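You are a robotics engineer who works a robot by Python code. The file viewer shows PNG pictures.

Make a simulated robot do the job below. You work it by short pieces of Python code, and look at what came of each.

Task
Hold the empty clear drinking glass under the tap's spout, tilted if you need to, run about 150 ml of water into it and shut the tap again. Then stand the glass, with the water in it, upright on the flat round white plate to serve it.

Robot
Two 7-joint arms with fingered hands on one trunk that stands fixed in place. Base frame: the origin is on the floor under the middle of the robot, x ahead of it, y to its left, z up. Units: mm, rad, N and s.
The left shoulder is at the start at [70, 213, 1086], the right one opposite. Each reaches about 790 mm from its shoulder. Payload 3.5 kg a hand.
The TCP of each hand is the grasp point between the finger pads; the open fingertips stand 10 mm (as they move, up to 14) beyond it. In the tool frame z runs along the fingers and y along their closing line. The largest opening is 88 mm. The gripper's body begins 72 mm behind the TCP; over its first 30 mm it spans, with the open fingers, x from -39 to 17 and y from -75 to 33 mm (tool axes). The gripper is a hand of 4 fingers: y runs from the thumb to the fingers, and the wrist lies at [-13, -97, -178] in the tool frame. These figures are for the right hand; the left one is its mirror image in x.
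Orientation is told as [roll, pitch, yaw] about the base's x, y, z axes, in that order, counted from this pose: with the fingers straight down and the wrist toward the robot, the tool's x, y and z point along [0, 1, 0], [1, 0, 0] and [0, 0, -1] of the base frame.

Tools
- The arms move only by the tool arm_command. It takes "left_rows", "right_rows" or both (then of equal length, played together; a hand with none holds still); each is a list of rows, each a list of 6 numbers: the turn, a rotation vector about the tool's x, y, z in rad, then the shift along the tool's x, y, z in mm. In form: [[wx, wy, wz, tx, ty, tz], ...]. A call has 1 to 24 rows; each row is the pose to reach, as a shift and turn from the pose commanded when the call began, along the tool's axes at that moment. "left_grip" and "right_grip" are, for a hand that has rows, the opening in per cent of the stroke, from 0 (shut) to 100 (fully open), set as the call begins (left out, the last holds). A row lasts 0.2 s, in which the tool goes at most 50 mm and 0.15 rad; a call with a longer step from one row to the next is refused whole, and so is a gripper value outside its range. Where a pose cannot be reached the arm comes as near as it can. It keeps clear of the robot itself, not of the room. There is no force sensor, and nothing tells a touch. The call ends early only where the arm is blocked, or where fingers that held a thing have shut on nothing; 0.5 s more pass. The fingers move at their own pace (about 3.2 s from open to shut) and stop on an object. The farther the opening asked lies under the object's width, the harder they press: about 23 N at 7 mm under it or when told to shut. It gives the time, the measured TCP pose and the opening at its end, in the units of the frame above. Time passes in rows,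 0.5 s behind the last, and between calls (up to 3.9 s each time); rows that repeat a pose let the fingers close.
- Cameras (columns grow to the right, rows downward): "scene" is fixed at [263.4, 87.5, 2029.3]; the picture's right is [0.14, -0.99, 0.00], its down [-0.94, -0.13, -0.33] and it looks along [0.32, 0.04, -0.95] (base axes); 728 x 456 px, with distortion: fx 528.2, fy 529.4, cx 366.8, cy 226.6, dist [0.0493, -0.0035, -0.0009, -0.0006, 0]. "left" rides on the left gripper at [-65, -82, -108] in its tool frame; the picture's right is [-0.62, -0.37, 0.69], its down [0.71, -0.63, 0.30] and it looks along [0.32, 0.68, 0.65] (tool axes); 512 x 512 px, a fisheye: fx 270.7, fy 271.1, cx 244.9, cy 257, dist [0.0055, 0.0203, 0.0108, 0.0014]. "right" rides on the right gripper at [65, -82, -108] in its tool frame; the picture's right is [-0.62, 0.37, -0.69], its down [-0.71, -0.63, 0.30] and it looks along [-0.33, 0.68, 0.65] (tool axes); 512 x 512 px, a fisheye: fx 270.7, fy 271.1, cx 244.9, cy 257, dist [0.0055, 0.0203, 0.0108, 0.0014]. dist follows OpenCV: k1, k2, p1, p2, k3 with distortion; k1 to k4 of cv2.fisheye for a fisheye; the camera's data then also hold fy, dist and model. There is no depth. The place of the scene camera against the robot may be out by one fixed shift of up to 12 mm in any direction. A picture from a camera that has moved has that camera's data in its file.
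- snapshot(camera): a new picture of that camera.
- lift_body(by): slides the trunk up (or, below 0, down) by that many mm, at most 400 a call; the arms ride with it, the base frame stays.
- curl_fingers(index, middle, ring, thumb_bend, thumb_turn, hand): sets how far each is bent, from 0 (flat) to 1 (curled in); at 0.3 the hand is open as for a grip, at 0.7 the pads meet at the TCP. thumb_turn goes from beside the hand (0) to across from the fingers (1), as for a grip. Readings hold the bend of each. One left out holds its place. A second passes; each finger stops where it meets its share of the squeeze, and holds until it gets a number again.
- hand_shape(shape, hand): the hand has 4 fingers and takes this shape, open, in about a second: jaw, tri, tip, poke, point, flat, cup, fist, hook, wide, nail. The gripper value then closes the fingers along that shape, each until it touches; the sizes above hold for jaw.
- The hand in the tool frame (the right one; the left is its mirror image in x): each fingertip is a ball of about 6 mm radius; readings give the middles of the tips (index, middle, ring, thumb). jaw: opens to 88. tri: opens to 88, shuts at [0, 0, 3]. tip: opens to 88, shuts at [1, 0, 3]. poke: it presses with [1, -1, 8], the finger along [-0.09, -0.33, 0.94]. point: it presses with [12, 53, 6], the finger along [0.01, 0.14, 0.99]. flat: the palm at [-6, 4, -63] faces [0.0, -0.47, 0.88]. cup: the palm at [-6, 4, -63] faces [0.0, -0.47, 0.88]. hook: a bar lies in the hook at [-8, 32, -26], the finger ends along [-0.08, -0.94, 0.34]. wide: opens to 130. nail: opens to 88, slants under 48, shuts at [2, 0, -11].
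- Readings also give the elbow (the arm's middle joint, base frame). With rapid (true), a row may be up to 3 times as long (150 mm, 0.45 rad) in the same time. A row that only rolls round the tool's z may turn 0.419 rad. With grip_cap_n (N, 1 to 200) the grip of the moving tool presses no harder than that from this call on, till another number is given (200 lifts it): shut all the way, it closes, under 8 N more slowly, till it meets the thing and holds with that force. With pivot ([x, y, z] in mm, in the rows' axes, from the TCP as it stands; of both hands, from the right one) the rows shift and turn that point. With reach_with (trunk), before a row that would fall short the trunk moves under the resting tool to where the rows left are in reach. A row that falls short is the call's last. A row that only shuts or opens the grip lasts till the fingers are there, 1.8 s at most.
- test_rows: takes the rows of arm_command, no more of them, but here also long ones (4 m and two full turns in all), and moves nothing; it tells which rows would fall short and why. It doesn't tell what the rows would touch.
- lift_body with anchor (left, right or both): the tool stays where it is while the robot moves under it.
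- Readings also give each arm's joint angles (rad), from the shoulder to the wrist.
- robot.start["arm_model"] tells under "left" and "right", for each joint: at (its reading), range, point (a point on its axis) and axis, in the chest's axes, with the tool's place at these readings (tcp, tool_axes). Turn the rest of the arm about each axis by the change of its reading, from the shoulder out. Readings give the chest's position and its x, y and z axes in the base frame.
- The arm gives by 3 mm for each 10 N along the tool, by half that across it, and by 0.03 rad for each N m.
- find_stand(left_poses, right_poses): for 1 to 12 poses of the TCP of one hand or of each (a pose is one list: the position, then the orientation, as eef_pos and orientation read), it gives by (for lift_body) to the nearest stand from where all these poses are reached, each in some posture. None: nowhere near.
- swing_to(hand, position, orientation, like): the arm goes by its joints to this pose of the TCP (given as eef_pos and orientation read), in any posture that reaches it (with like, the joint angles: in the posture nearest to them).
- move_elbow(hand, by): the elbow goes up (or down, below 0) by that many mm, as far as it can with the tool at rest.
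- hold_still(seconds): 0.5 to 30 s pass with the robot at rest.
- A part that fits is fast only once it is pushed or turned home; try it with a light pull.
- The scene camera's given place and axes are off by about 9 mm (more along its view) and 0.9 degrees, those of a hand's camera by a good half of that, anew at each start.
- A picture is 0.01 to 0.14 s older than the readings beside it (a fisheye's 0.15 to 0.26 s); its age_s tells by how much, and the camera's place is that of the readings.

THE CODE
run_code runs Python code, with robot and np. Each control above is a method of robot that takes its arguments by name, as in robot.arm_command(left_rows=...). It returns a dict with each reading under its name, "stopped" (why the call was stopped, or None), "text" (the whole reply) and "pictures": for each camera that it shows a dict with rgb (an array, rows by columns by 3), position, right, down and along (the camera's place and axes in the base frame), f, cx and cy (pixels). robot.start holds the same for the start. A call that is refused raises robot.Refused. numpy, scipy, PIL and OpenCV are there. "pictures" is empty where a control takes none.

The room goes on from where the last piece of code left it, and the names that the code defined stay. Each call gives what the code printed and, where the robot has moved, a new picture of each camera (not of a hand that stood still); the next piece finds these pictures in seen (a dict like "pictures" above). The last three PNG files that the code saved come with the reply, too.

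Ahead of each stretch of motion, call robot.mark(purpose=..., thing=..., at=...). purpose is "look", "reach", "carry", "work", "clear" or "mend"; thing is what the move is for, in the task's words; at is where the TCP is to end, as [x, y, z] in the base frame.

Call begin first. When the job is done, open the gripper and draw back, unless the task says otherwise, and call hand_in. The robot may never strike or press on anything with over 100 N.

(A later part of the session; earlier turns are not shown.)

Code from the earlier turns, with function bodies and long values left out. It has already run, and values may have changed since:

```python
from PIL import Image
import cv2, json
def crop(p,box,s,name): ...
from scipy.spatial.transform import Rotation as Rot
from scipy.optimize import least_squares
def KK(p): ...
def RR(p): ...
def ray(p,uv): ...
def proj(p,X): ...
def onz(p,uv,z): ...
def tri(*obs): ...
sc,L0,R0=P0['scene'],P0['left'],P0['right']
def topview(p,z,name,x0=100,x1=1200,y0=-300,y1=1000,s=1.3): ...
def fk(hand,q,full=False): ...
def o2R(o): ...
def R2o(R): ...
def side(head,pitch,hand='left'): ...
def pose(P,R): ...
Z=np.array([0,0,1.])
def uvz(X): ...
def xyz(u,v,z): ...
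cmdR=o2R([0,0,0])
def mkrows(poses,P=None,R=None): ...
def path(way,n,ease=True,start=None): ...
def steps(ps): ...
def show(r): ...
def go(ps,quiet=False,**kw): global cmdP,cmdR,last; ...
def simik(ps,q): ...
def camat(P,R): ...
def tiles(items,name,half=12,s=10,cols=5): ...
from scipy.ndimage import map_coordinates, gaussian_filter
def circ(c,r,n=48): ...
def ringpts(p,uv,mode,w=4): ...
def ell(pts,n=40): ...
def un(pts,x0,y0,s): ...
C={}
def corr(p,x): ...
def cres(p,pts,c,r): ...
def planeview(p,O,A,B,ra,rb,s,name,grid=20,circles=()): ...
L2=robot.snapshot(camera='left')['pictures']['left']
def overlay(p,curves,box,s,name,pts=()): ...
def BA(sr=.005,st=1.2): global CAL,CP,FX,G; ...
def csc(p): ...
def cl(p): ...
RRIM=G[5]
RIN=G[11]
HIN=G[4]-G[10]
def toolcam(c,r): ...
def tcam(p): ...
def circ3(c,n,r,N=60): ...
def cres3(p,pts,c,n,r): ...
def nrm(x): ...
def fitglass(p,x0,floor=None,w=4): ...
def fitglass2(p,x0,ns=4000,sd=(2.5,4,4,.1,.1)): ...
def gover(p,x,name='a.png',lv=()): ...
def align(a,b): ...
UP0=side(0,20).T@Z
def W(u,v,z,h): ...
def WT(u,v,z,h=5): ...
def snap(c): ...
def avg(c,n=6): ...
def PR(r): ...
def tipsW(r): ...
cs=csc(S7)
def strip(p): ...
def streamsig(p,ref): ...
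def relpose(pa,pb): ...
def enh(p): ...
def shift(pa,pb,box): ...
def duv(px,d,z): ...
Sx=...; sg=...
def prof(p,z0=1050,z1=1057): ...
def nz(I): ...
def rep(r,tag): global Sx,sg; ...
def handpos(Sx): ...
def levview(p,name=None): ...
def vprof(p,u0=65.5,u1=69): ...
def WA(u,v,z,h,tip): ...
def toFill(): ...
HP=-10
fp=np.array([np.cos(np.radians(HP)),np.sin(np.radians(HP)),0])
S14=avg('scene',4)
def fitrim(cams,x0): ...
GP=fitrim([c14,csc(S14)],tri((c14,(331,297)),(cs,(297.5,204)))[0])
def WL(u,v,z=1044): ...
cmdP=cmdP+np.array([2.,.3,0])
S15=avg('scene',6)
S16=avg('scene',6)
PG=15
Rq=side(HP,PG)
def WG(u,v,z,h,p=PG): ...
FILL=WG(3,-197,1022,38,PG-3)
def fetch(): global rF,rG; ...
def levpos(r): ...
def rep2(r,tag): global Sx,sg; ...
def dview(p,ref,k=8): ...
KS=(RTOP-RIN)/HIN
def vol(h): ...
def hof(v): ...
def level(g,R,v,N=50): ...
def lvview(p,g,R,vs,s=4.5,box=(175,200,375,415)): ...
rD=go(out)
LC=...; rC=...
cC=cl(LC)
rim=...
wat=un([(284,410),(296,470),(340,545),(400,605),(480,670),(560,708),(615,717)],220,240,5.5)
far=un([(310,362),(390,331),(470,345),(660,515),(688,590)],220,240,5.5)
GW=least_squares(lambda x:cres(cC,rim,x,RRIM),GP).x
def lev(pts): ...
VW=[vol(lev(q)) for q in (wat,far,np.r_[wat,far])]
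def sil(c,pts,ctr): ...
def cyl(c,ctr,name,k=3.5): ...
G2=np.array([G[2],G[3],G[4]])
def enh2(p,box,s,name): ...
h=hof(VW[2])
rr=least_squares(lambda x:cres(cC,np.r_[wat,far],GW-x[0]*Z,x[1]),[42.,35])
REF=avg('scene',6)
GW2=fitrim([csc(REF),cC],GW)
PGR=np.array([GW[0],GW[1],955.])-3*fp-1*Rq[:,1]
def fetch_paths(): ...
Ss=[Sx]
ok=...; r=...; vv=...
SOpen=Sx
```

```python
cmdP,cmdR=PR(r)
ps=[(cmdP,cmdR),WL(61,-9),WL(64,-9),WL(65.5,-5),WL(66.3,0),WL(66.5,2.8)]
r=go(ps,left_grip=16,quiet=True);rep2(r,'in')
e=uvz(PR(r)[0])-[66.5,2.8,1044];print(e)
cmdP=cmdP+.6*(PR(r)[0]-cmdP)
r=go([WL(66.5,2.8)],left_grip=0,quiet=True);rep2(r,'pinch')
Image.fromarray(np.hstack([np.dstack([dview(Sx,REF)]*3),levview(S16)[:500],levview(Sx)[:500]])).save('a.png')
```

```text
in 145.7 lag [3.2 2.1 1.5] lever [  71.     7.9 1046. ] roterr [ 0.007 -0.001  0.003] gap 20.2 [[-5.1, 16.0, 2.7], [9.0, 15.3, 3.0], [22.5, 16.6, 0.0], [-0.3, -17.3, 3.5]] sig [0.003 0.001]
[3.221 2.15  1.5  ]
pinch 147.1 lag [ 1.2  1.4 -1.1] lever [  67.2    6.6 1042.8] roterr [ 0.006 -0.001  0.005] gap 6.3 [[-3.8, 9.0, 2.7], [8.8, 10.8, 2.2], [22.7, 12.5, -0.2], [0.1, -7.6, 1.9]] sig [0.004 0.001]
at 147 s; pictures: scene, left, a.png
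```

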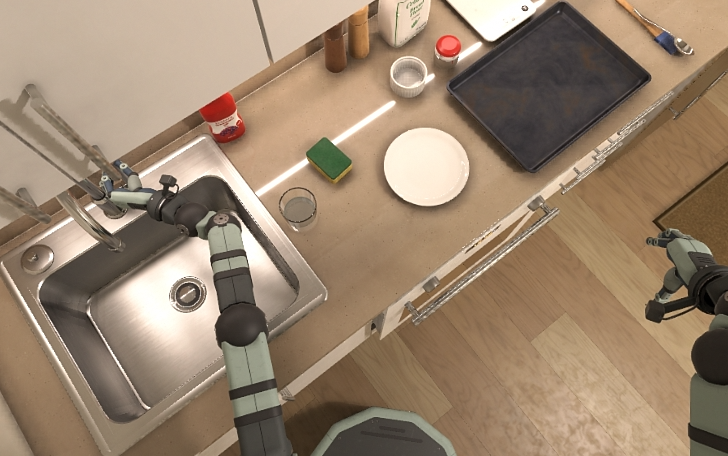

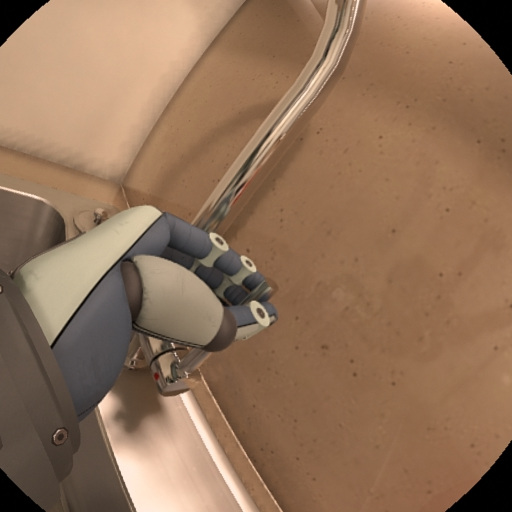

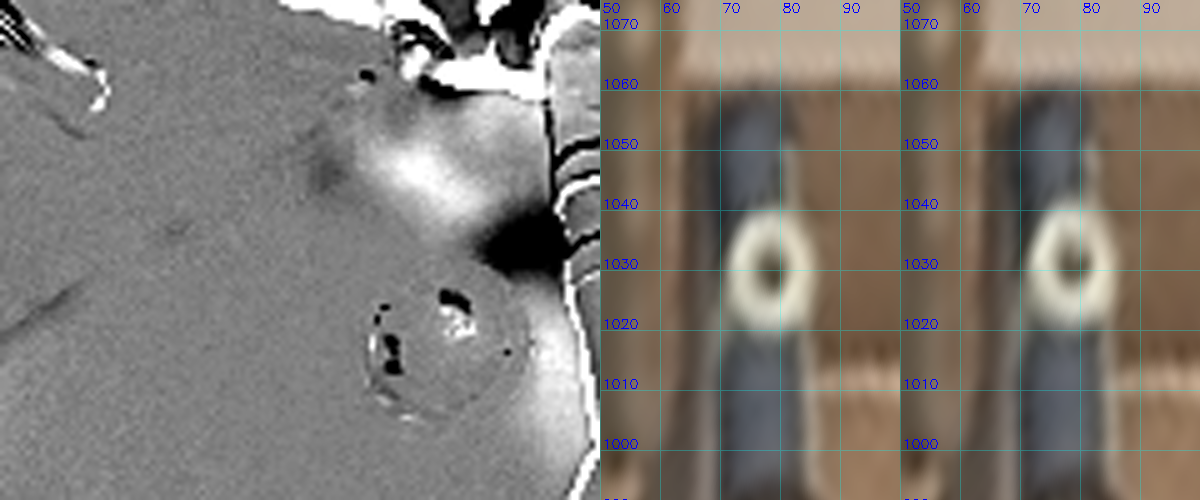

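```python
def finish():
    global rD,rC,LC2,r
    gE=np.array([-35.8,-.5,-1.5,0,-.25]);Rp=side(HP,20)@align(nrm(gE),UP0)
    Pp=np.array([GW[0],GW[1],992.])-Rp@gE[:3]-(PR(rG)[0][2]-955.)*Z
    out=path([WG(20,-222,1022,35,12),WG(50,-255,1022,28,12),WG(190,-285,1012,4,12.5),(Pp+24*Z-10*fp,Rp),(Pp+11*Z,Rp)],14)+[(Pp+k*Z,Rp) for k in (5,1,-1.5)]
    robot.mark(purpose='carry',thing='glass with water, set down beside the sink to free the hand for shutting the tap',at=Pp.round().tolist())
    rD=go(out)
    if rD['stopped'] or not 65<rD['left_finger_gap']<85: return
    robot.mark(purpose='clear',thing='glass with water',at=(cmdP-65*fp+22*Z).round().tolist())
    st=(cmdP,cmdR)
    rC=go([st]*4+path([(cmdP-35*fp+4*Z,cmdR),(cmdP-65*fp+22*Z,side(HP,12))],4),left_grip=85)
    LC2=snap('left')
    robot.mark(purpose='reach',thing='tap lever',at=WL(63.8,-22)[0].round().tolist())
    r=go(path([(xyz(185,-270,1025),side(-3,8)),(xyz(95,-145,1043),side(22,3)),WL(61,-48),WL(63.8,-22)],15),left_grip=0)
    if r['stopped']: return
    e=np.clip(uvz(PR(r)[0])-uvz(cmdP),-2,2)*.7
    robot.mark(purpose='work',thing='tap lever, shut',at=WL(64.6,-6)[0].round().tolist())
    r=go([WL(64.8-e[0],v-e[1]) for v in (-15,-10,-7.5,-6)],quiet=True);rep2(r,'shut')
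vv=2.8;ok=False
for dv in (1.5,1,.8,.7,.6,.6,.6,.6,.6):
    vv-=dv;r=go([WL(66,vv)],quiet=True);rep2(r,round(vv,1))
    if r['stopped']: break
    m=np.mean([sg[0],streamsig(snap('scene'),REF)[0]]);print(m);ok=m>.035
    if ok: break
SOpen=Sx
if ok:
    m=np.mean([streamsig(snap('scene'),REF)[0] for i in range(2)]);print('m',m)
    rF=None;fetch()
    if rF is not None:
        LF2=snap('left')
        if m>.16:
            tf=13/(4.3*m/.34)-2
            if tf>.3: robot.hold_still(seconds=max(.5,tf))
            finish()
        crop(LF2,(175,160,395,415),4,'b.png')
Image.fromarray(np.hstack([np.dstack([dview(SOpen,REF)]*3),levview(S16)[:500],levview(SOpen)[:500]])).save('a.png')
```

```text
1.3 147.6 lag [ 1.3  1.7 -0.6] lever [  66.8    5.3 1043.3] roterr [ 0.006 -0.001  0.005] gap 5.9 [[-3.8, 9.0, 2.7], [8.8, 10.8, 2.2], [22.7, 12.5, -0.2], [0.1, -7.6, 1.9]] sig [0.003 0.001]
0.002866187180878066
0.3 148.2 lag [ 1.3  0.1 -1.4] lever [  66.8    2.8 1042.5] roterr [ 0.006 -0.001  0.005] gap 5.9 [[-3.8, 9.0, 2.7], [8.8, 10.8, 2.2], [22.7, 12.5, -0.2], [0.1, -7.6, 1.9]] sig [0.215 0.002]
0.23282725257253262
m 0.18830664097734373
t 156.1 stop None P [627.5, 291.8, 955.6] err [-1.377 -1.393  0.6  ] rot err [0.004 0.003 0.   ] gap 110.8 
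 bend [0.23, 0.23, 0.21, 0.0, 1.0] tips [[-4.9, 61.2, -4.7], [9.2, 61.4, -3.3], [22.7, 62.0, -7.1], [-0.1, -61.7, -5.0]] 
 q [2.203, -0.04, 0.117, 1.899, 0.937, 0.817, 2.248] elbow [328.4, 196.3, 1236.7] chest [2.7, -1.6, 1086.1]
t 158.7 stop None P [627.5, 292.2, 955.4] err [-1.377 -0.993  0.4  ] rot err [0.005 0.003 0.001] gap 76.0 
 bend [0.38, 0.39, 0.4, 0.33, 0.99] tips [[-4.8, 41.2, 3.7], [8.4, 40.6, 2.8], [23.6, 38.6, 0.8], [-0.3, -41.1, 3.4]] 
 q [2.203, -0.04, 0.115, 1.899, 0.937, 0.817, 2.246] elbow [328.4, 196.3, 1236.7] chest [2.7, -1.4, 1086.1]
t 162.9 stop None P [460.8, 567.2, 1022.5] err [-0.021 -1.879  0.5  ] rot err [0.003 0.004 0.005] gap 75.7 
 bend [0.37, 0.39, 0.4, 0.33, 0.99] tips [[-4.2, 41.5, 3.9], [9.3, 40.0, 4.2], [23.3, 39.3, 0.6], [-0.3, -41.1, 3.4]] 
 q [2.358, 0.18, -0.257, 1.997, 1.141, 0.433, 2.534] elbow [292.6, 271.5, 1271.2] chest [4.0, 0.3, 1085.3]
t 171.0 stop None P [624.8, 294.1, 955.4] err [-0.174 -1.304  0.395] rot err [0.007 0.002 0.002] gap 75.0 
 bend [0.38, 0.39, 0.4, 0.34, 0.99] tips [[-5.2, 40.7, 3.8], [8.4, 39.5, 3.6], [23.8, 38.9, 0.5], [-0.3, -41.1, 3.4]] 
 q [2.196, -0.105, 0.052, 1.918, 0.923, 0.815, 2.339] elbow [324.7, 181.6, 1233.0] chest [3.3, -2.1, 1085.7]
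t 173.8 stop None P [559.7, 305.2, 976.9] err [-1.262 -1.491 -0.105] rot err [0.009 0.004 0.003] gap 111.0 
 bend [0.22, 0.22, 0.21, 0.0, 1.0] tips [[-5.1, 61.0, -5.7], [10.6, 61.0, -2.2], [22.2, 60.9, -6.7], [-0.6, -61.3, -5.0]] 
 q [2.253, -0.119, 0.068, 2.199, 1.199, 0.927, 2.7] elbow [313.9, 174.7, 1249.1] chest [3.9, -1.4, 1085.9]
t 178.2 stop None P [629.0, 648.4, 1043.6] err [ 1.443 -1.43  -0.4  ] rot err [ 0.005  0.002 -0.001] gap 0.1 
 bend [0.7, 0.71, 0.71, 0.7, 1.0] tips [[-5.2, 2.7, 3.5], [8.6, 2.9, 4.0], [22.9, 3.7, 1.2], [0.8, -8.5, 3.2]] 
 q [1.925, 0.323, -0.239, 0.925, 0.897, 0.264, 2.079] elbow [340.3, 316.1, 1159.0] chest [3.5, 1.5, 1085.8]
shut 179.5 lag [-1.5 -1.4 -0.6] lever [  65.6   -5.4 1043.8] roterr [ 0.003  0.002 -0.001] gap 0.1 [[-5.7, 0.4, 3.2], [9.3, -2.5, 1.8], [22.9, -2.2, 0.9], [0.2, -6.2, 2.4]] sig [0.004 0.002]
at 180 s; pictures: scene, left, b.png, a.png
```

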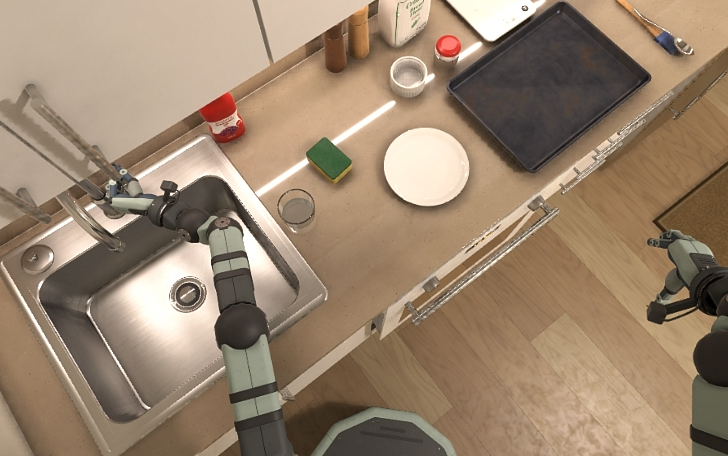

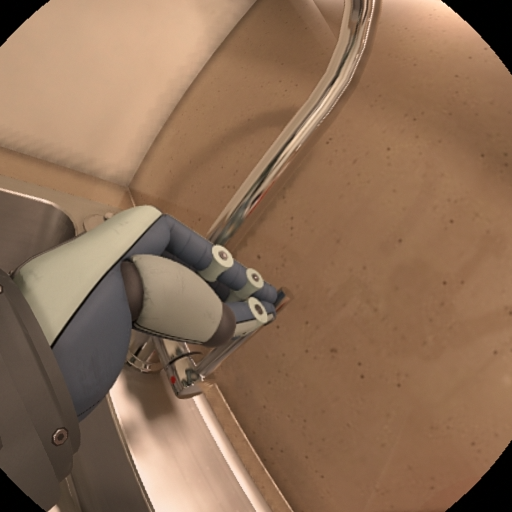

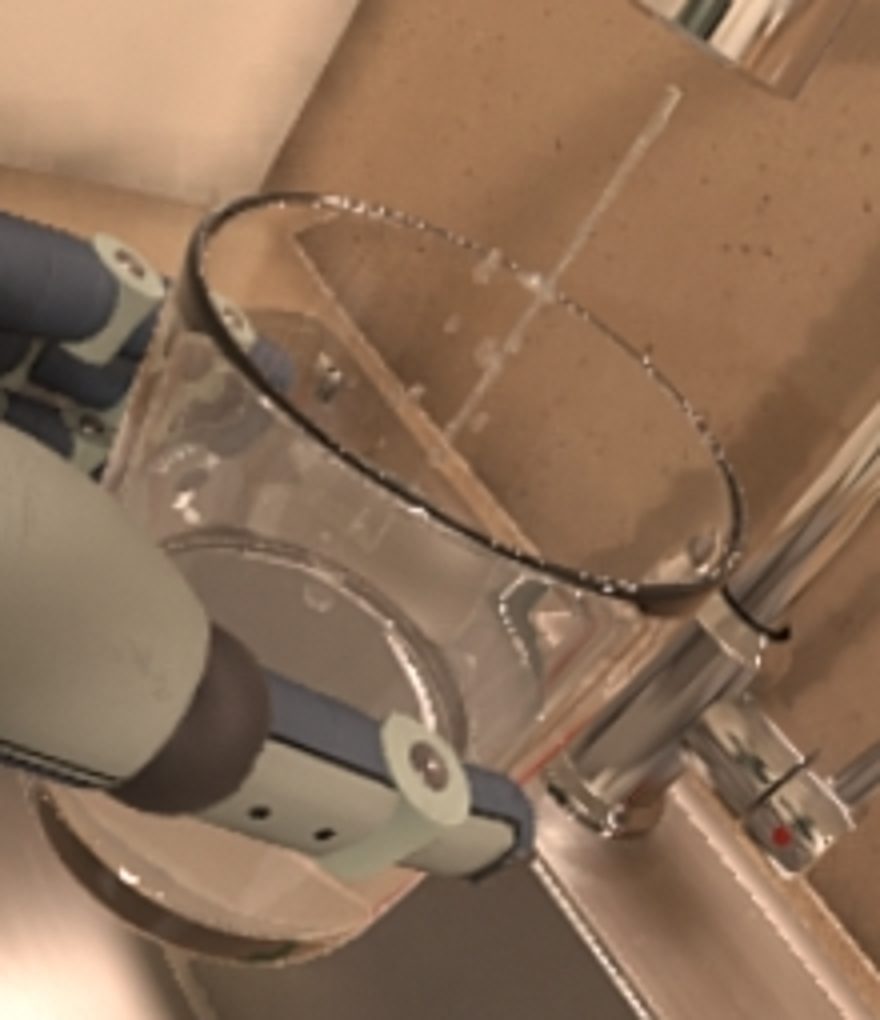

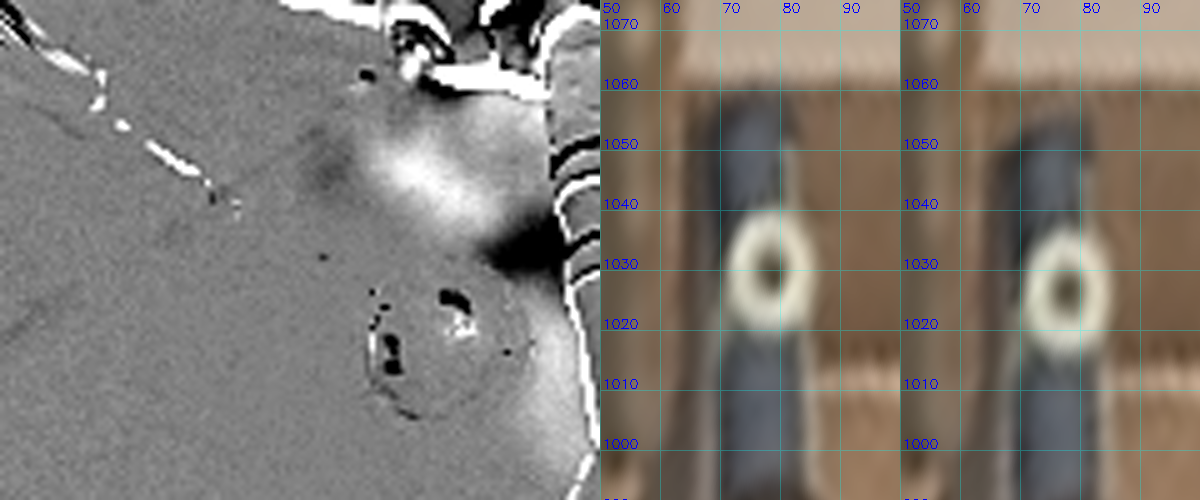

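```python
Sn=avg('scene',8);cC2=cl(LC2)
GW3=fitrim([csc(Sn),cC2],tri((cs,(296,206.5)),(cC2,proj(cC2,GW+[-3,1,0])))[0]);print(GW3)
h=hof(145);overlay(cC2,[circ(GW3,RRIM,60),circ(GW3-(HIN-h)*Z,RIN+KS*h,60)],(220,240,400,420),5.5,'a.png')
enh2(LC2,(220,240,400,420),5.5,'b.png')
Image.fromarray(np.hstack([np.dstack([dview(Sn,REF)]*3),levview(S15)[:500],levview(REF)[:500],levview(Sn)[:500]])).save('c.png')
```

```text
[627.132 294.894 992.744]
at 181 s; pictures: a.png, b.png, c.png
```

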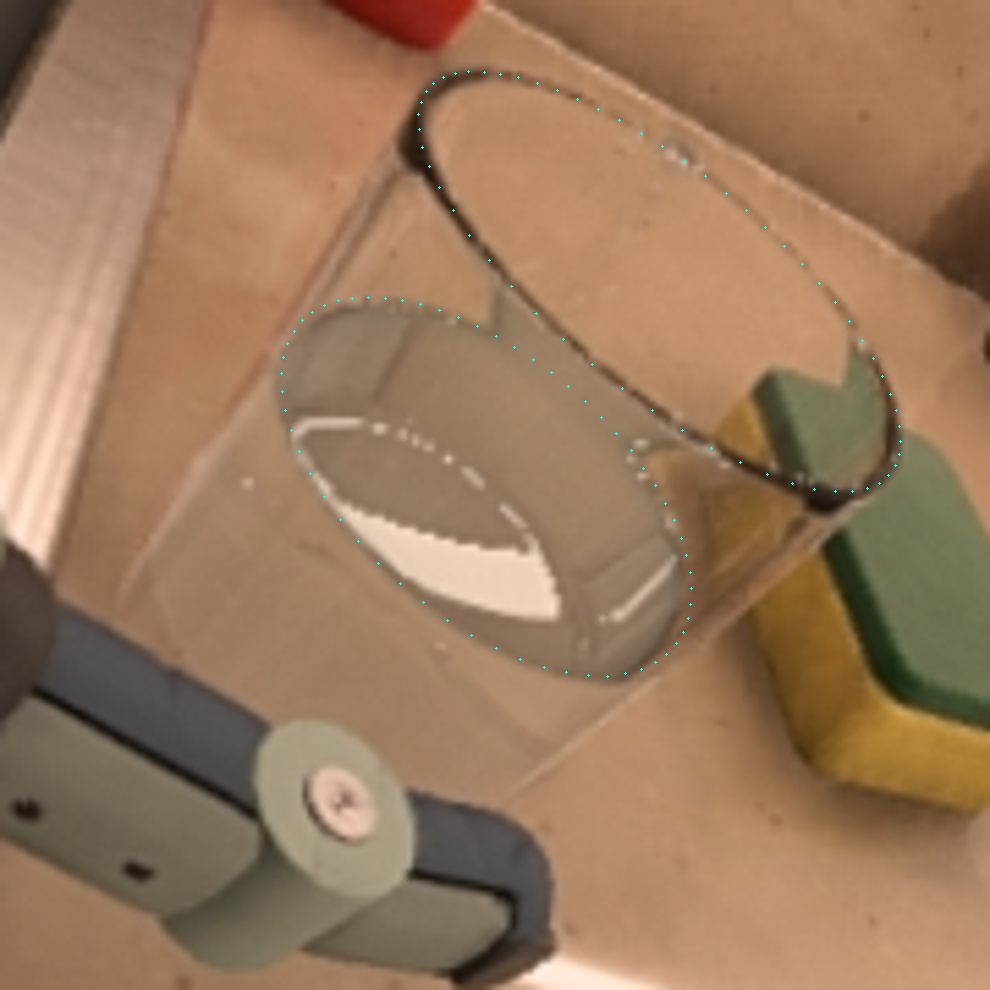

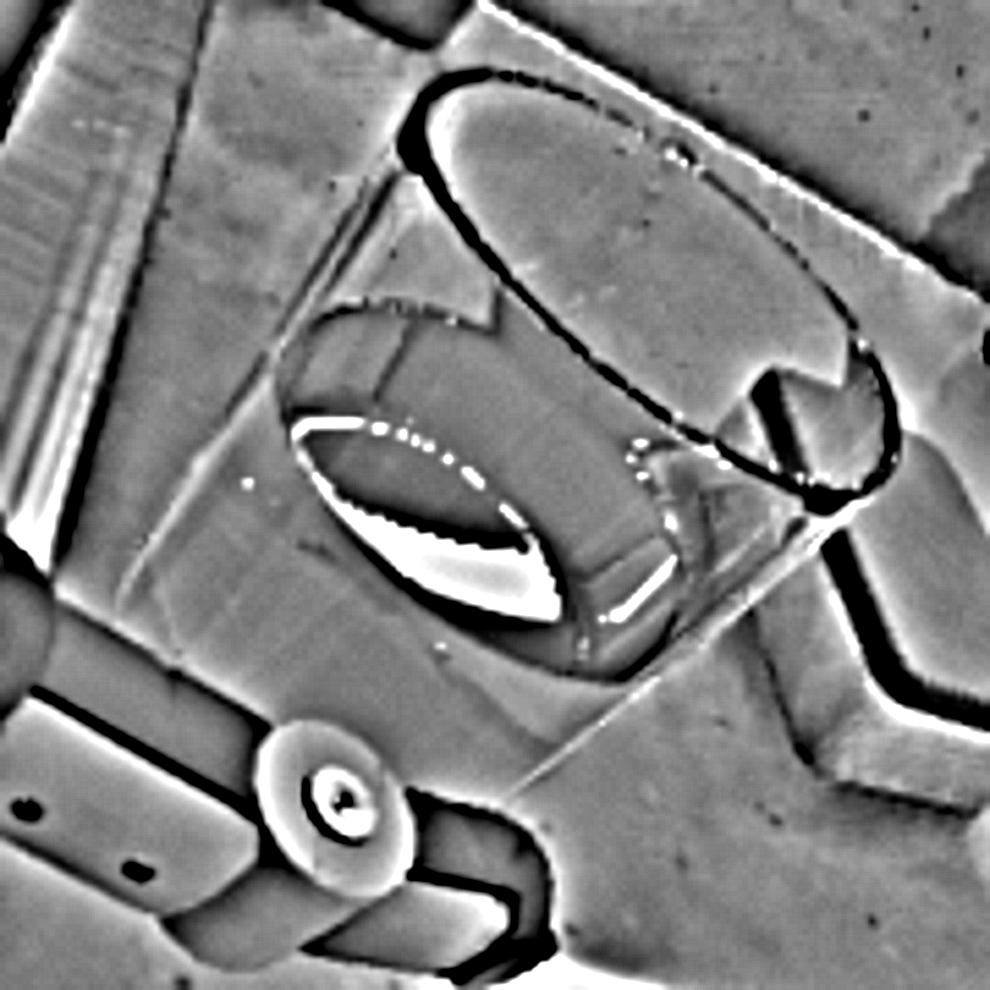

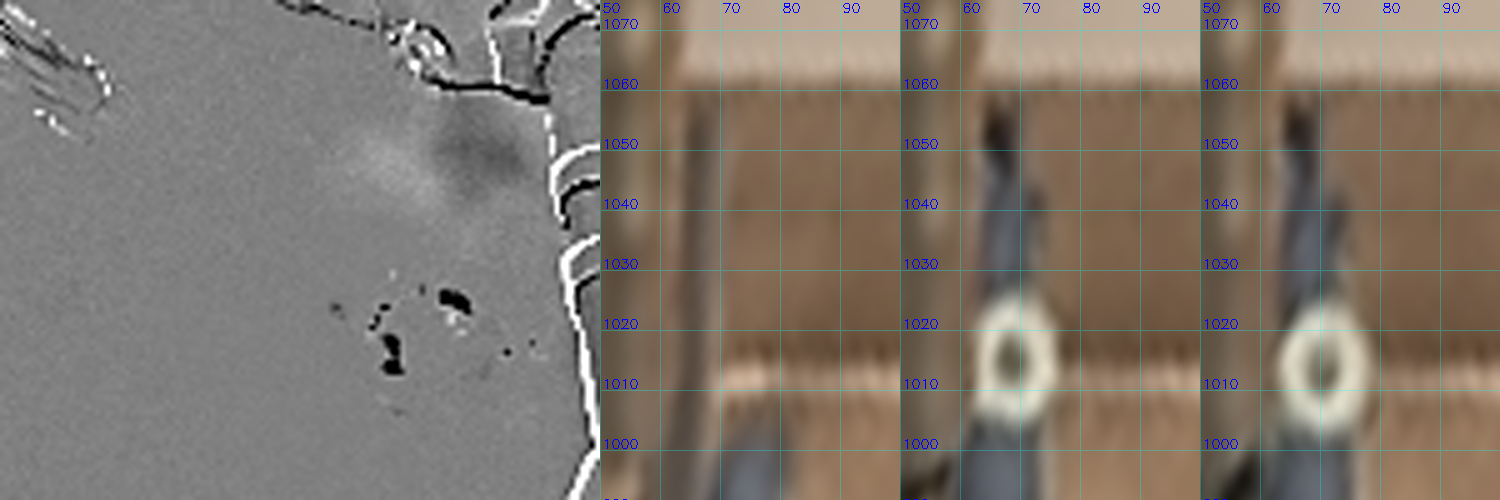

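```python
HG=-20;Rq=side(HG,20);fq=np.cross(Rq[:,1],Z)
PGR=np.array([GW3[0],GW3[1],956.])-3*fq-1*Rq[:,1]
PL=G[6:9];print(PL)
for h in (-50,-45,-40):
    print(h,robot.find_stand(left_poses=[pose([786,30,z],side(h,17)) for z in (962,1010)])['text'])
robot.mark(purpose='reach',thing='glass with water',at=PGR.round().tolist())
p1=path([WL(60,-45),WG(95,-130,1043,26,4),WG(170,-245,1018,0,12),WG(235,-295,972,HG+3,19),(PGR-55*fq+2*Z,Rq)],16)
t=robot.test_rows(left_rows=mkrows(p1+[(PGR,Rq),(PGR+50*Z,Rq),([700,130,1010],side(-38,17)),([786,30,1000],side(-45,17)),([786,30,958],side(-45,17))]))['text'];print(steps(p1),t)
if t.startswith('every'):
    r17=go(p1,left_grip=85)
    L17=avg('left',6);S17=avg('scene',8)
    def enh3(p,box,s):
        im=np.array(p['rgb'],np.float32)[box[1]:box[3],box[0]:box[2],2];im=cv2.resize(im,None,fx=s,fy=s,interpolation=cv2.INTER_CUBIC);m=np.median(im[im>np.percentile(im,70)])
        return np.clip(150+(im-m)*5,0,255).astype(np.uint8)
    Image.fromarray(enh3(S17,(375,118,478,216),8)).save('a.png');Image.fromarray(enh3(R0,(22,62,132,152),8)).save('b.png')
    Image.fromarray(np.hstack([np.dstack([dview(S17,S14)]*3),levview(S14)[:500],levview(S17)[:500]])).save('c.png');print(vprof(S14));print(vprof(S17))
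```

```text
[791.209  25.266 922.127]
-50 by: 0.0
-45 by: 0.0
-40 by: 0.0
(np.float64(30.828005524049352), 0.09716494105843906) every row is in reach
left fingertips at the last pose, as now bent (base frame): [[787.0, 26.0, 963.0], [781.0, 27.0, 949.0], [778.0, 32.0, 936.0], [781.0, 23.0, 957.0]]
t 185.0 stop None P [571.0, 310.2, 959.9] err [-1.288 -3.592  1.9  ] rot err [ 0.008  0.002 -0.002] gap 110.4 
 bend [0.22, 0.22, 0.21, 0.0, 1.0] tips [[-4.9, 60.5, -4.5], [8.4, 61.2, -4.1], [23.0, 62.5, -6.9], [-1.5, -60.8, -6.5]] 
 q [2.396, 0.017, -0.141, 2.189, 0.34, 1.033, 1.792] elbow [290.6, 220.6, 1285.2] chest [2.2, 0.0, 1085.8]
[[100  99  98  97  96  94  94  98 104 109 113 127 152 176 188]
 [ 75  75  74  72  71  69  67  68  70  72  74  86 111 135 148]
 [ 75  75  75  75  74  73  71  69  68  66  65  68  73  77  79]]
[[100 100  98  96  95  94  94  98 103 107 113 127 152 176 188]
 [ 75  74  73  72  71  69  67  68  70  71  74  87 112 136 148]
 [ 75  75  75  75  74  73  71  70  68  67  66  68  73  77  79]]
at 185 s; pictures: scene, left, a.png, b.png, c.png
```

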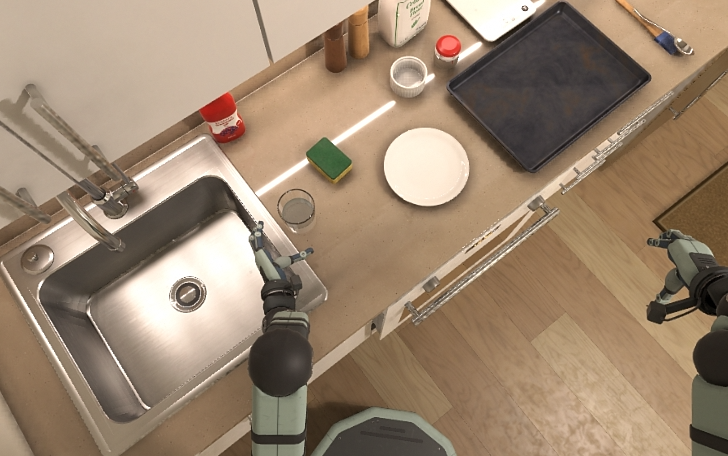

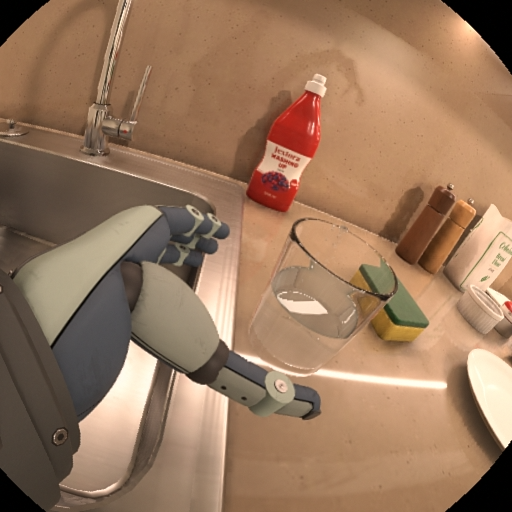

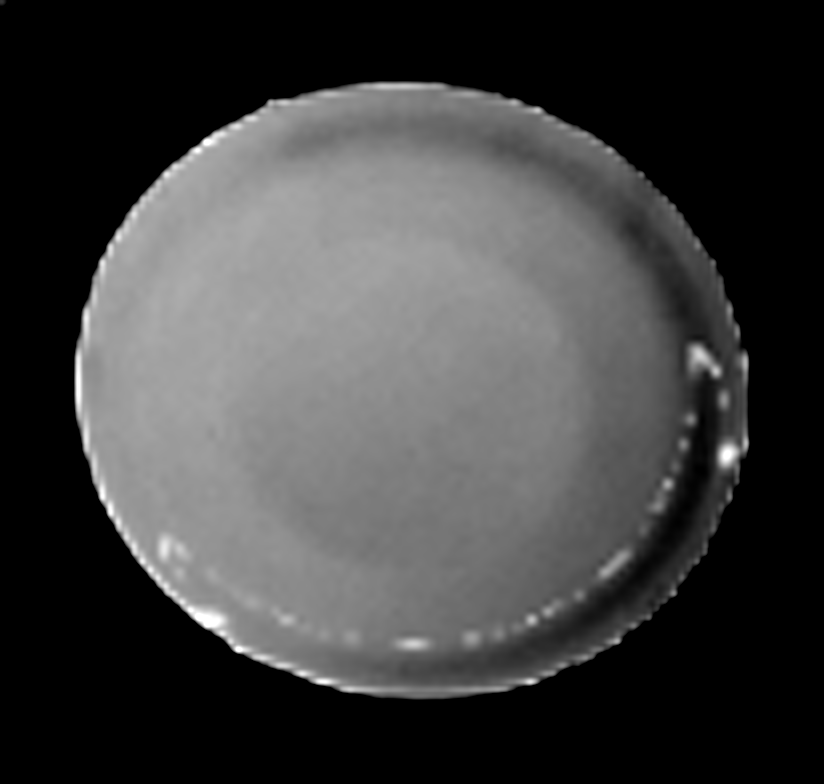

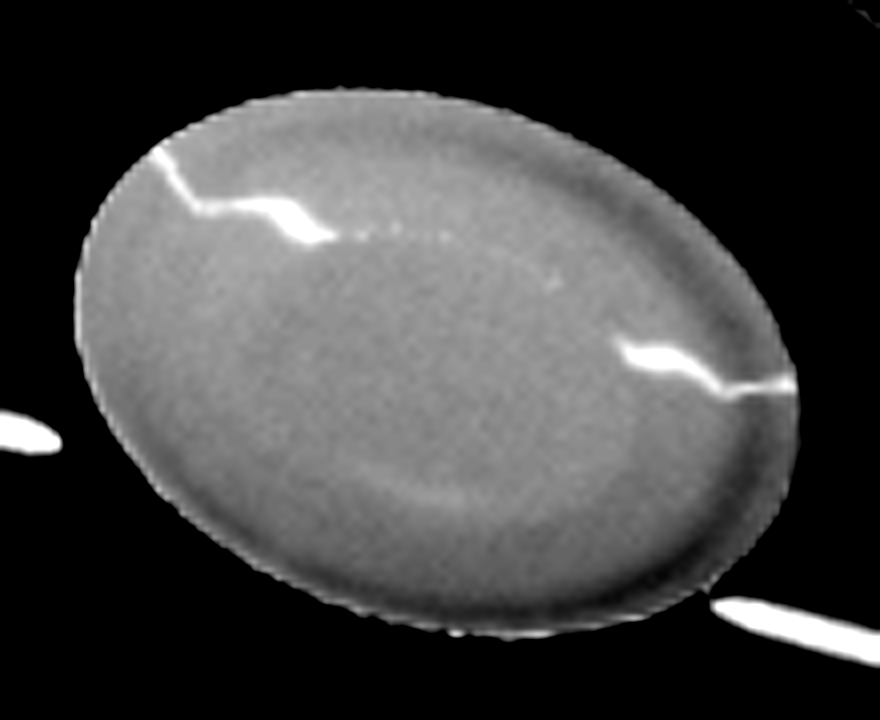

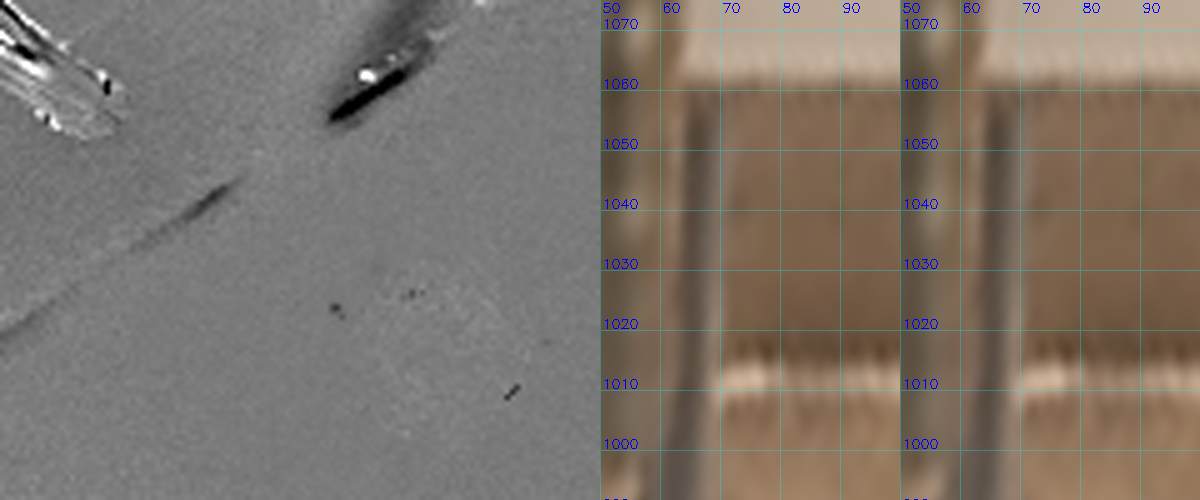

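```python
wr=un([(340,236),(400,229),(450,238),(555,283),(620,342),(450,500),(360,468)],22,62,8);ws=un([(405,238),(580,400),(405,565),(228,410)],375,118,8)
for c,q in ((CP['R0'],wr),(cs,ws)):
    ctr=least_squares(lambda x:cres(c,C['pl']['R0' if c is not cs else 'sc'],[x[0],x[1],PL[2]],x[2]),[PL[0],PL[1],99]).x
    print(ctr,least_squares(lambda x:cres(c,q,[ctr[0],ctr[1],x[0]],x[1]),[908.,52]).x)
c17=cl(L17);GW4=fitrim([csc(S17),c17],GW3);print(GW4)
h=hof(145);overlay(c17,[circ(GW4,RRIM,60),circ(GW4-(HIN-h)*Z,RIN+KS*h,60)],(235,205,415,385),5.5,'a.png')
cmdP=cmdP+np.array([-1,-2,.8]);cmdR=cmdR@Rot.from_rotvec([.006,.002,0]).as_matrix()
PGR=np.array([GW4[0],GW4[1],956.])-3*fq-1*Rq[:,1]
r=go(path([(PGR,Rq)],5))
r18=go([(PGR,Rq)],left_grip=0);L18=snap('left')
if 65<r18['left_finger_gap']<85:
    Rz=side(-45,18);PT=np.array([PL[0],PL[1],0])-6*np.cross(Rz[:,1],Z)
    robot.mark(purpose='carry',thing='glass with water, onto the flat round white plate',at=(PT+963*Z).round().tolist())
    ps=path([(PGR+[0,-6,32],Rq),([665,190,1012],side(-30,19)),(PT+[-25,30,1003],side(-43,18)),(PT+985*Z,Rz),(PT+972*Z,Rz)],18)
    t=robot.test_rows(left_rows=mkrows(ps+[(PT+957*Z,Rz)]))['text'];print(steps(ps),t)
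    if t.startswith('every'): r19=go(ps)
```

```text
[791.307  25.288  99.588] [914.892  49.23 ]
[791.128  25.14   99.187] [910.048  51.918]
[626.349 295.173 994.053]
t 187.1 stop None P [624.8, 295.3, 954.3] err [ 1.612  0.041 -1.7  ] rot err [-0.001 -0.006 -0.001] gap 110.4 
 bend [0.22, 0.22, 0.21, 0.0, 1.0] tips [[-4.9, 60.5, -4.5], [8.4, 61.2, -4.1], [23.0, 62.5, -6.9], [-1.5, -60.8, -6.5]] 
 q [2.313, 0.01, -0.059, 1.979, 0.424, 0.902, 1.815] elbow [305.1, 215.9, 1264.6] chest [2.9, -0.5, 1086.2]
t 189.6 stop None P [624.5, 295.6, 954.4] err [ 1.312  0.341 -1.6  ] rot err [-0.002 -0.006  0.001] gap 74.6 
 bend [0.34, 0.38, 0.4, 0.36, 0.98] tips [[-4.5, 45.1, 4.0], [8.9, 42.3, 3.4], [22.7, 39.7, -0.1], [-0.7, -39.3, 3.2]] 
 q [2.313, 0.01, -0.061, 1.979, 0.426, 0.902, 1.815] elbow [305.1, 215.9, 1264.6] chest [2.8, -0.6, 1086.2]
(np.float64(26.93716868084262), 0.04641440258856571) every row is in reach
left fingertips at the last pose, as now bent (base frame): [[823.0, 60.0, 960.0], [817.0, 61.0, 947.0], [811.0, 65.0, 934.0], [762.0, 2.0, 955.0]]
t 194.4 stop None P [787.6, 32.3, 971.2] err [ 0.634  2.791 -0.8  ] rot err [-0.005  0.001  0.001] gap 73.1 
 bend [0.35, 0.38, 0.4, 0.42, 0.99] tips [[-3.8, 43.7, 5.4], [10.3, 41.3, 3.1], [23.5, 39.0, -0.1], [-0.7, -39.3, 3.2]] 
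 q [1.958, -0.227, 0.124, 1.014, 0.162, 0.393, 1.445] elbow [346.9, 142.2, 1167.0] chest [4.5, -1.1, 1085.9]
at 194 s; pictures: scene, left, a.png
```

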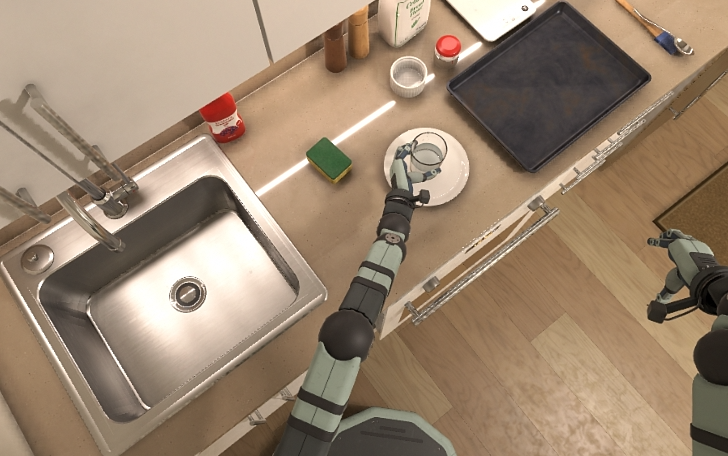

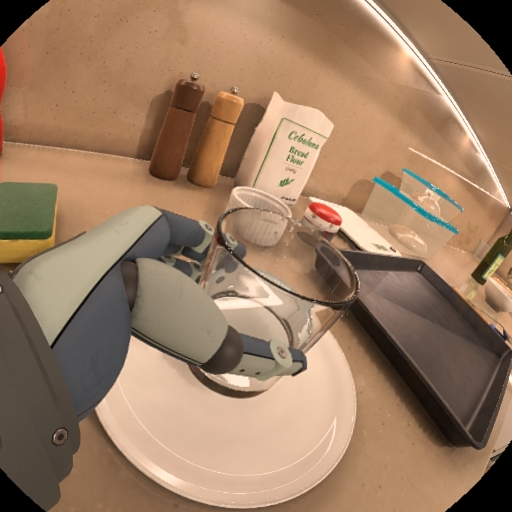

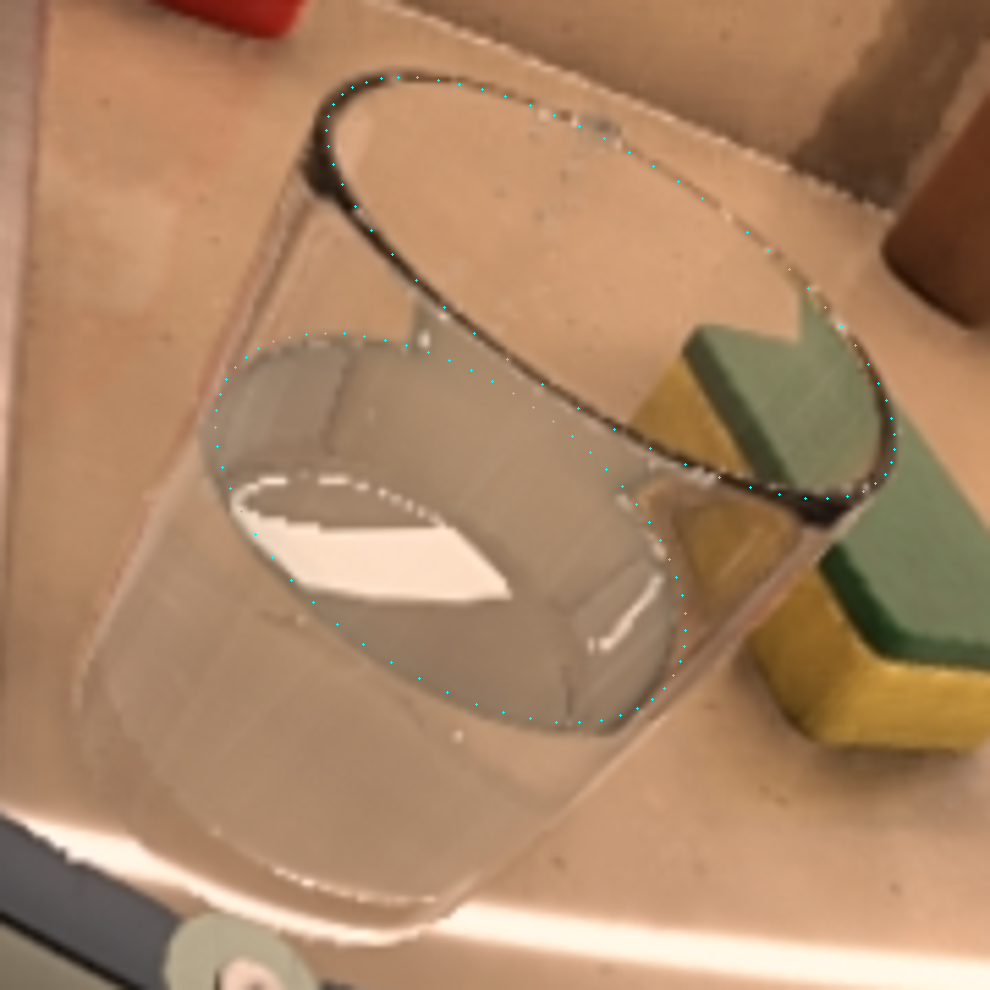

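```python
L19=avg('left',6);c19=cl(L19);P,R=PR(r19)
g19,e=fitglass2(L19,np.array([-36,1,-6,0,-.33]),800);print(g19,e,P+R@g19[:3],R@nrm(g19),'base',P+R@(g19[:3]-92*nrm(g19)))
gover(L19,g19,'a.png')
uv=proj(c19,circ(PL,99.4,90));pp=ringpts(c19,uv,'edge',8);pp=pp[(pp[:,1]>405)|((pp[:,0]>335)&(pp[:,1]>345))]
pc=least_squares(lambda x:cres(c19,pp,x,99.4),PL,loss='soft_l1').x;print(pc)
im=overlay(c19,[circ(pc,99.4,90),circ(pc-8*Z,50,60),circ(pc-14*Z,50,30)],(85,320,365,512),4,None)
Image.fromarray(np.clip((im.astype(float)-150)*3+60,0,255).astype(np.uint8)).save('b.png')
```

```text
[-36.126   1.94   -5.281   0.012  -0.305] -31.390820505587737 [ 793.268   29.263 1007.192] [ 0.02  -0.007  1.   ] base [791.46   29.933 915.212]
[793.515  24.454 919.434]
at 194 s; pictures: a.png, b.png
```

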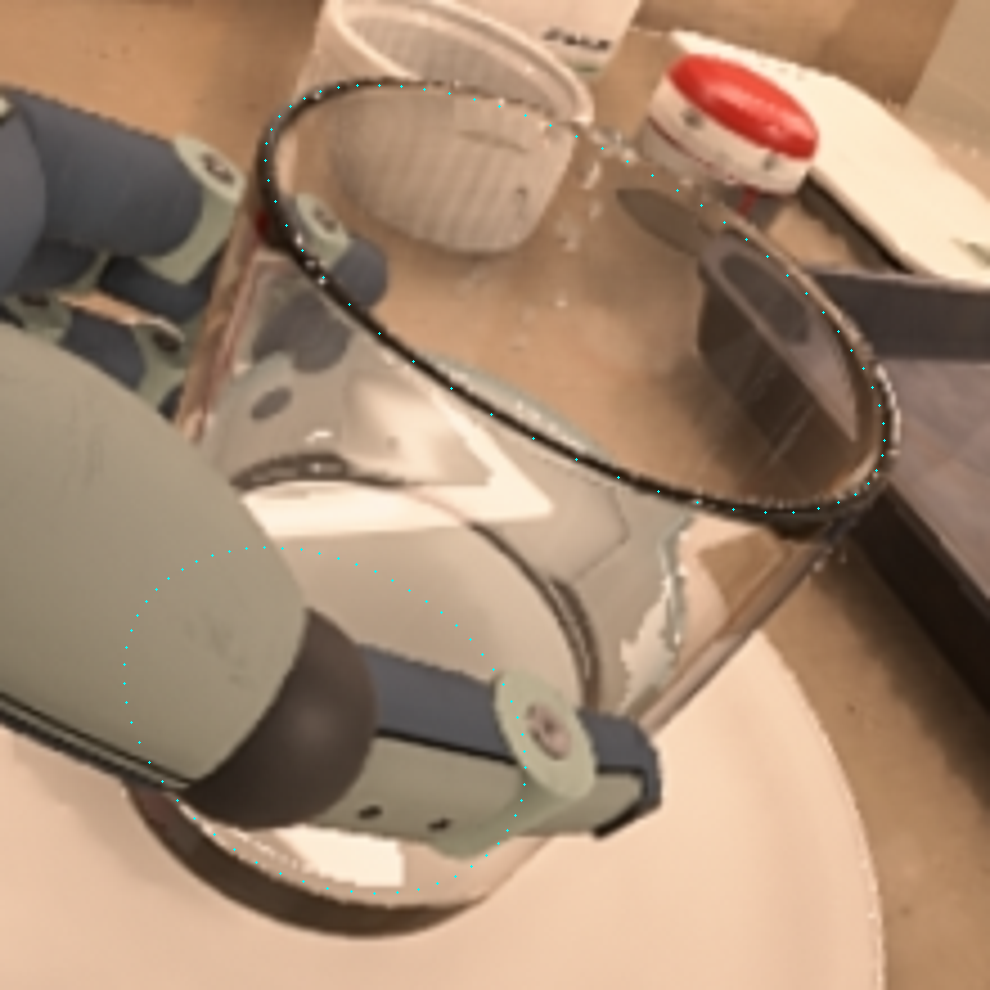

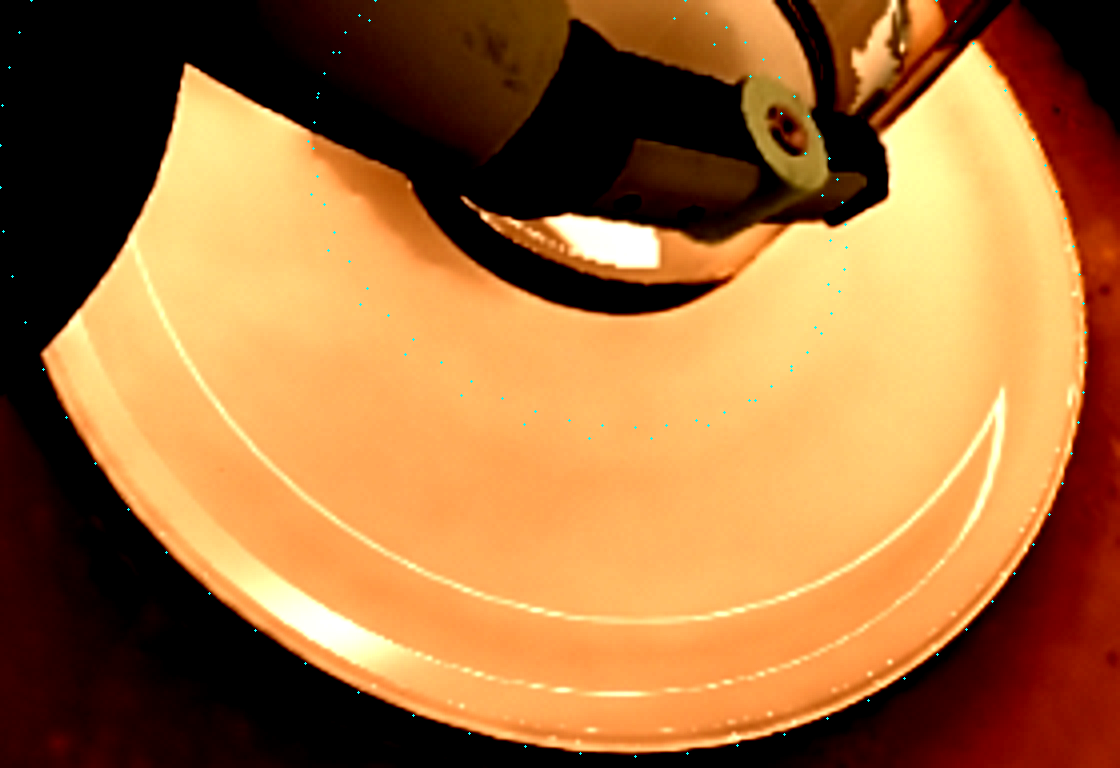

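```python
P_=cmdP+[0,-2,0];Rz2=side(-45,17.2)
for dz in (5,7,9,11,13):
    r=go([(P_-2.5*Z,Rz2)]*(dz==5)+[(P_-dz*Z,Rz2)],quiet=True);p=snap('left')
    s1=shift(L19,p,(222,378,262,398));s2=shift(L19,p,(272,345,300,372));lag=r['left_eef_pos'][2]-cmdP[2]
    print(dz,r['left_eef_pos'],'lag',round(lag,1),'base shift',s1,'thumb shift',s2,r['left_finger_gap'])
    if np.linalg.norm(s1)>1.2 or np.linalg.norm(s2)>1.2 or lag>2.2: break
gover(p,g19,'a.png');
```

```text
5 [787.3, 29.4, 965.5] lag -1.5 base shift [0.17  0.011] thumb shift [-0.029  0.038] 73.0
7 [787.6, 29.5, 963.2] lag -1.8 base shift [ 0.339 -0.151] thumb shift [-0.974  0.826] 73.0
at 196 s; pictures: scene, left, a.png
```

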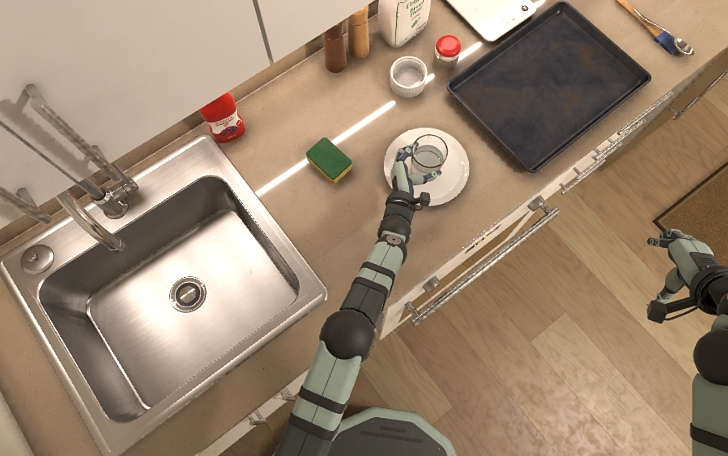

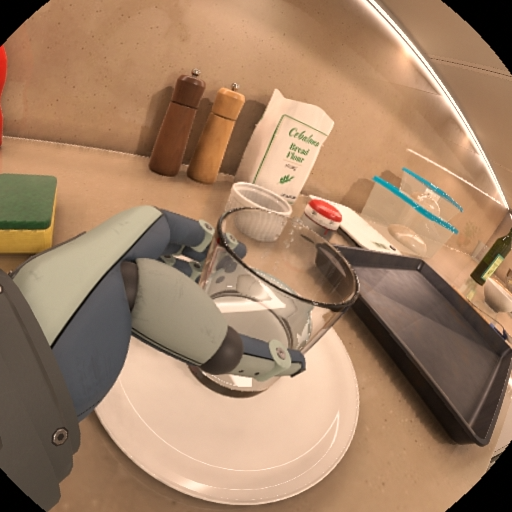

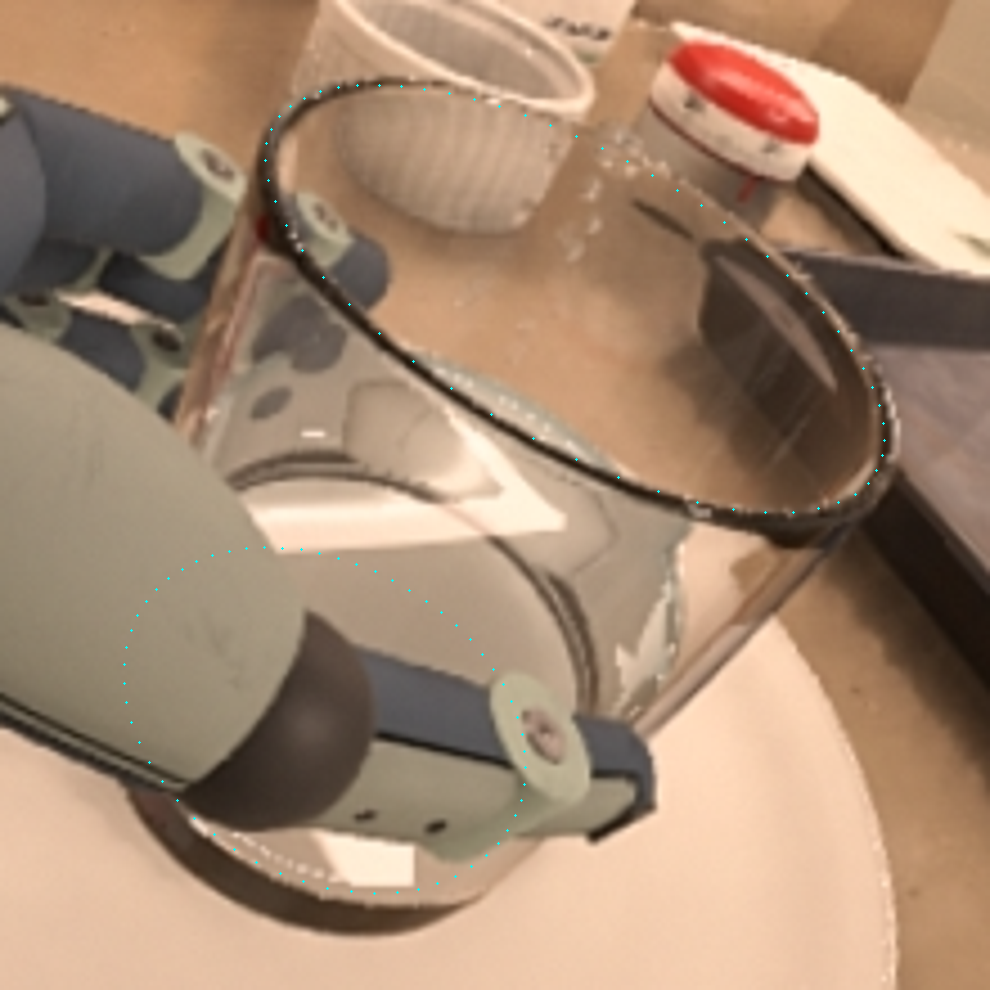

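```python
pa=p
for dz in (9,11):
    r=go([(P_-dz*Z,Rz2)],quiet=True);p=snap('left')
    s1=shift(pa,p,(222,378,262,398));s2=shift(pa,p,(272,345,300,372));lag=r['left_eef_pos'][2]-cmdP[2]
    print(dz,r['left_eef_pos'],'lag',round(lag,1),'base shift',s1,'thumb shift',s2,'plate',shift(pa,p,(315,440,355,485)),'sponge',shift(pa,p,(20,165,65,200)),r['left_finger_gap'])
    if np.linalg.norm(s1)>1 or np.linalg.norm(s2)>1.2 or lag>-.3: break
gover(p,g19,'a.png');
```

```text
9 [786.6, 28.5, 962.0] lag -1.0 base shift [ 0.081 -0.048] thumb shift [-0.043 -0.007] plate [ 1.015 -2.065] sponge [ 0.23  -1.773] 73.0
11 [787.4, 30.0, 962.0] lag 1.0 base shift [-0.715 -0.066] thumb shift [-0.038 -0.075] plate [ 2.064 -1.203] sponge [ 0.403 -2.304] 73.0
at 197 s; pictures: scene, a.png
```

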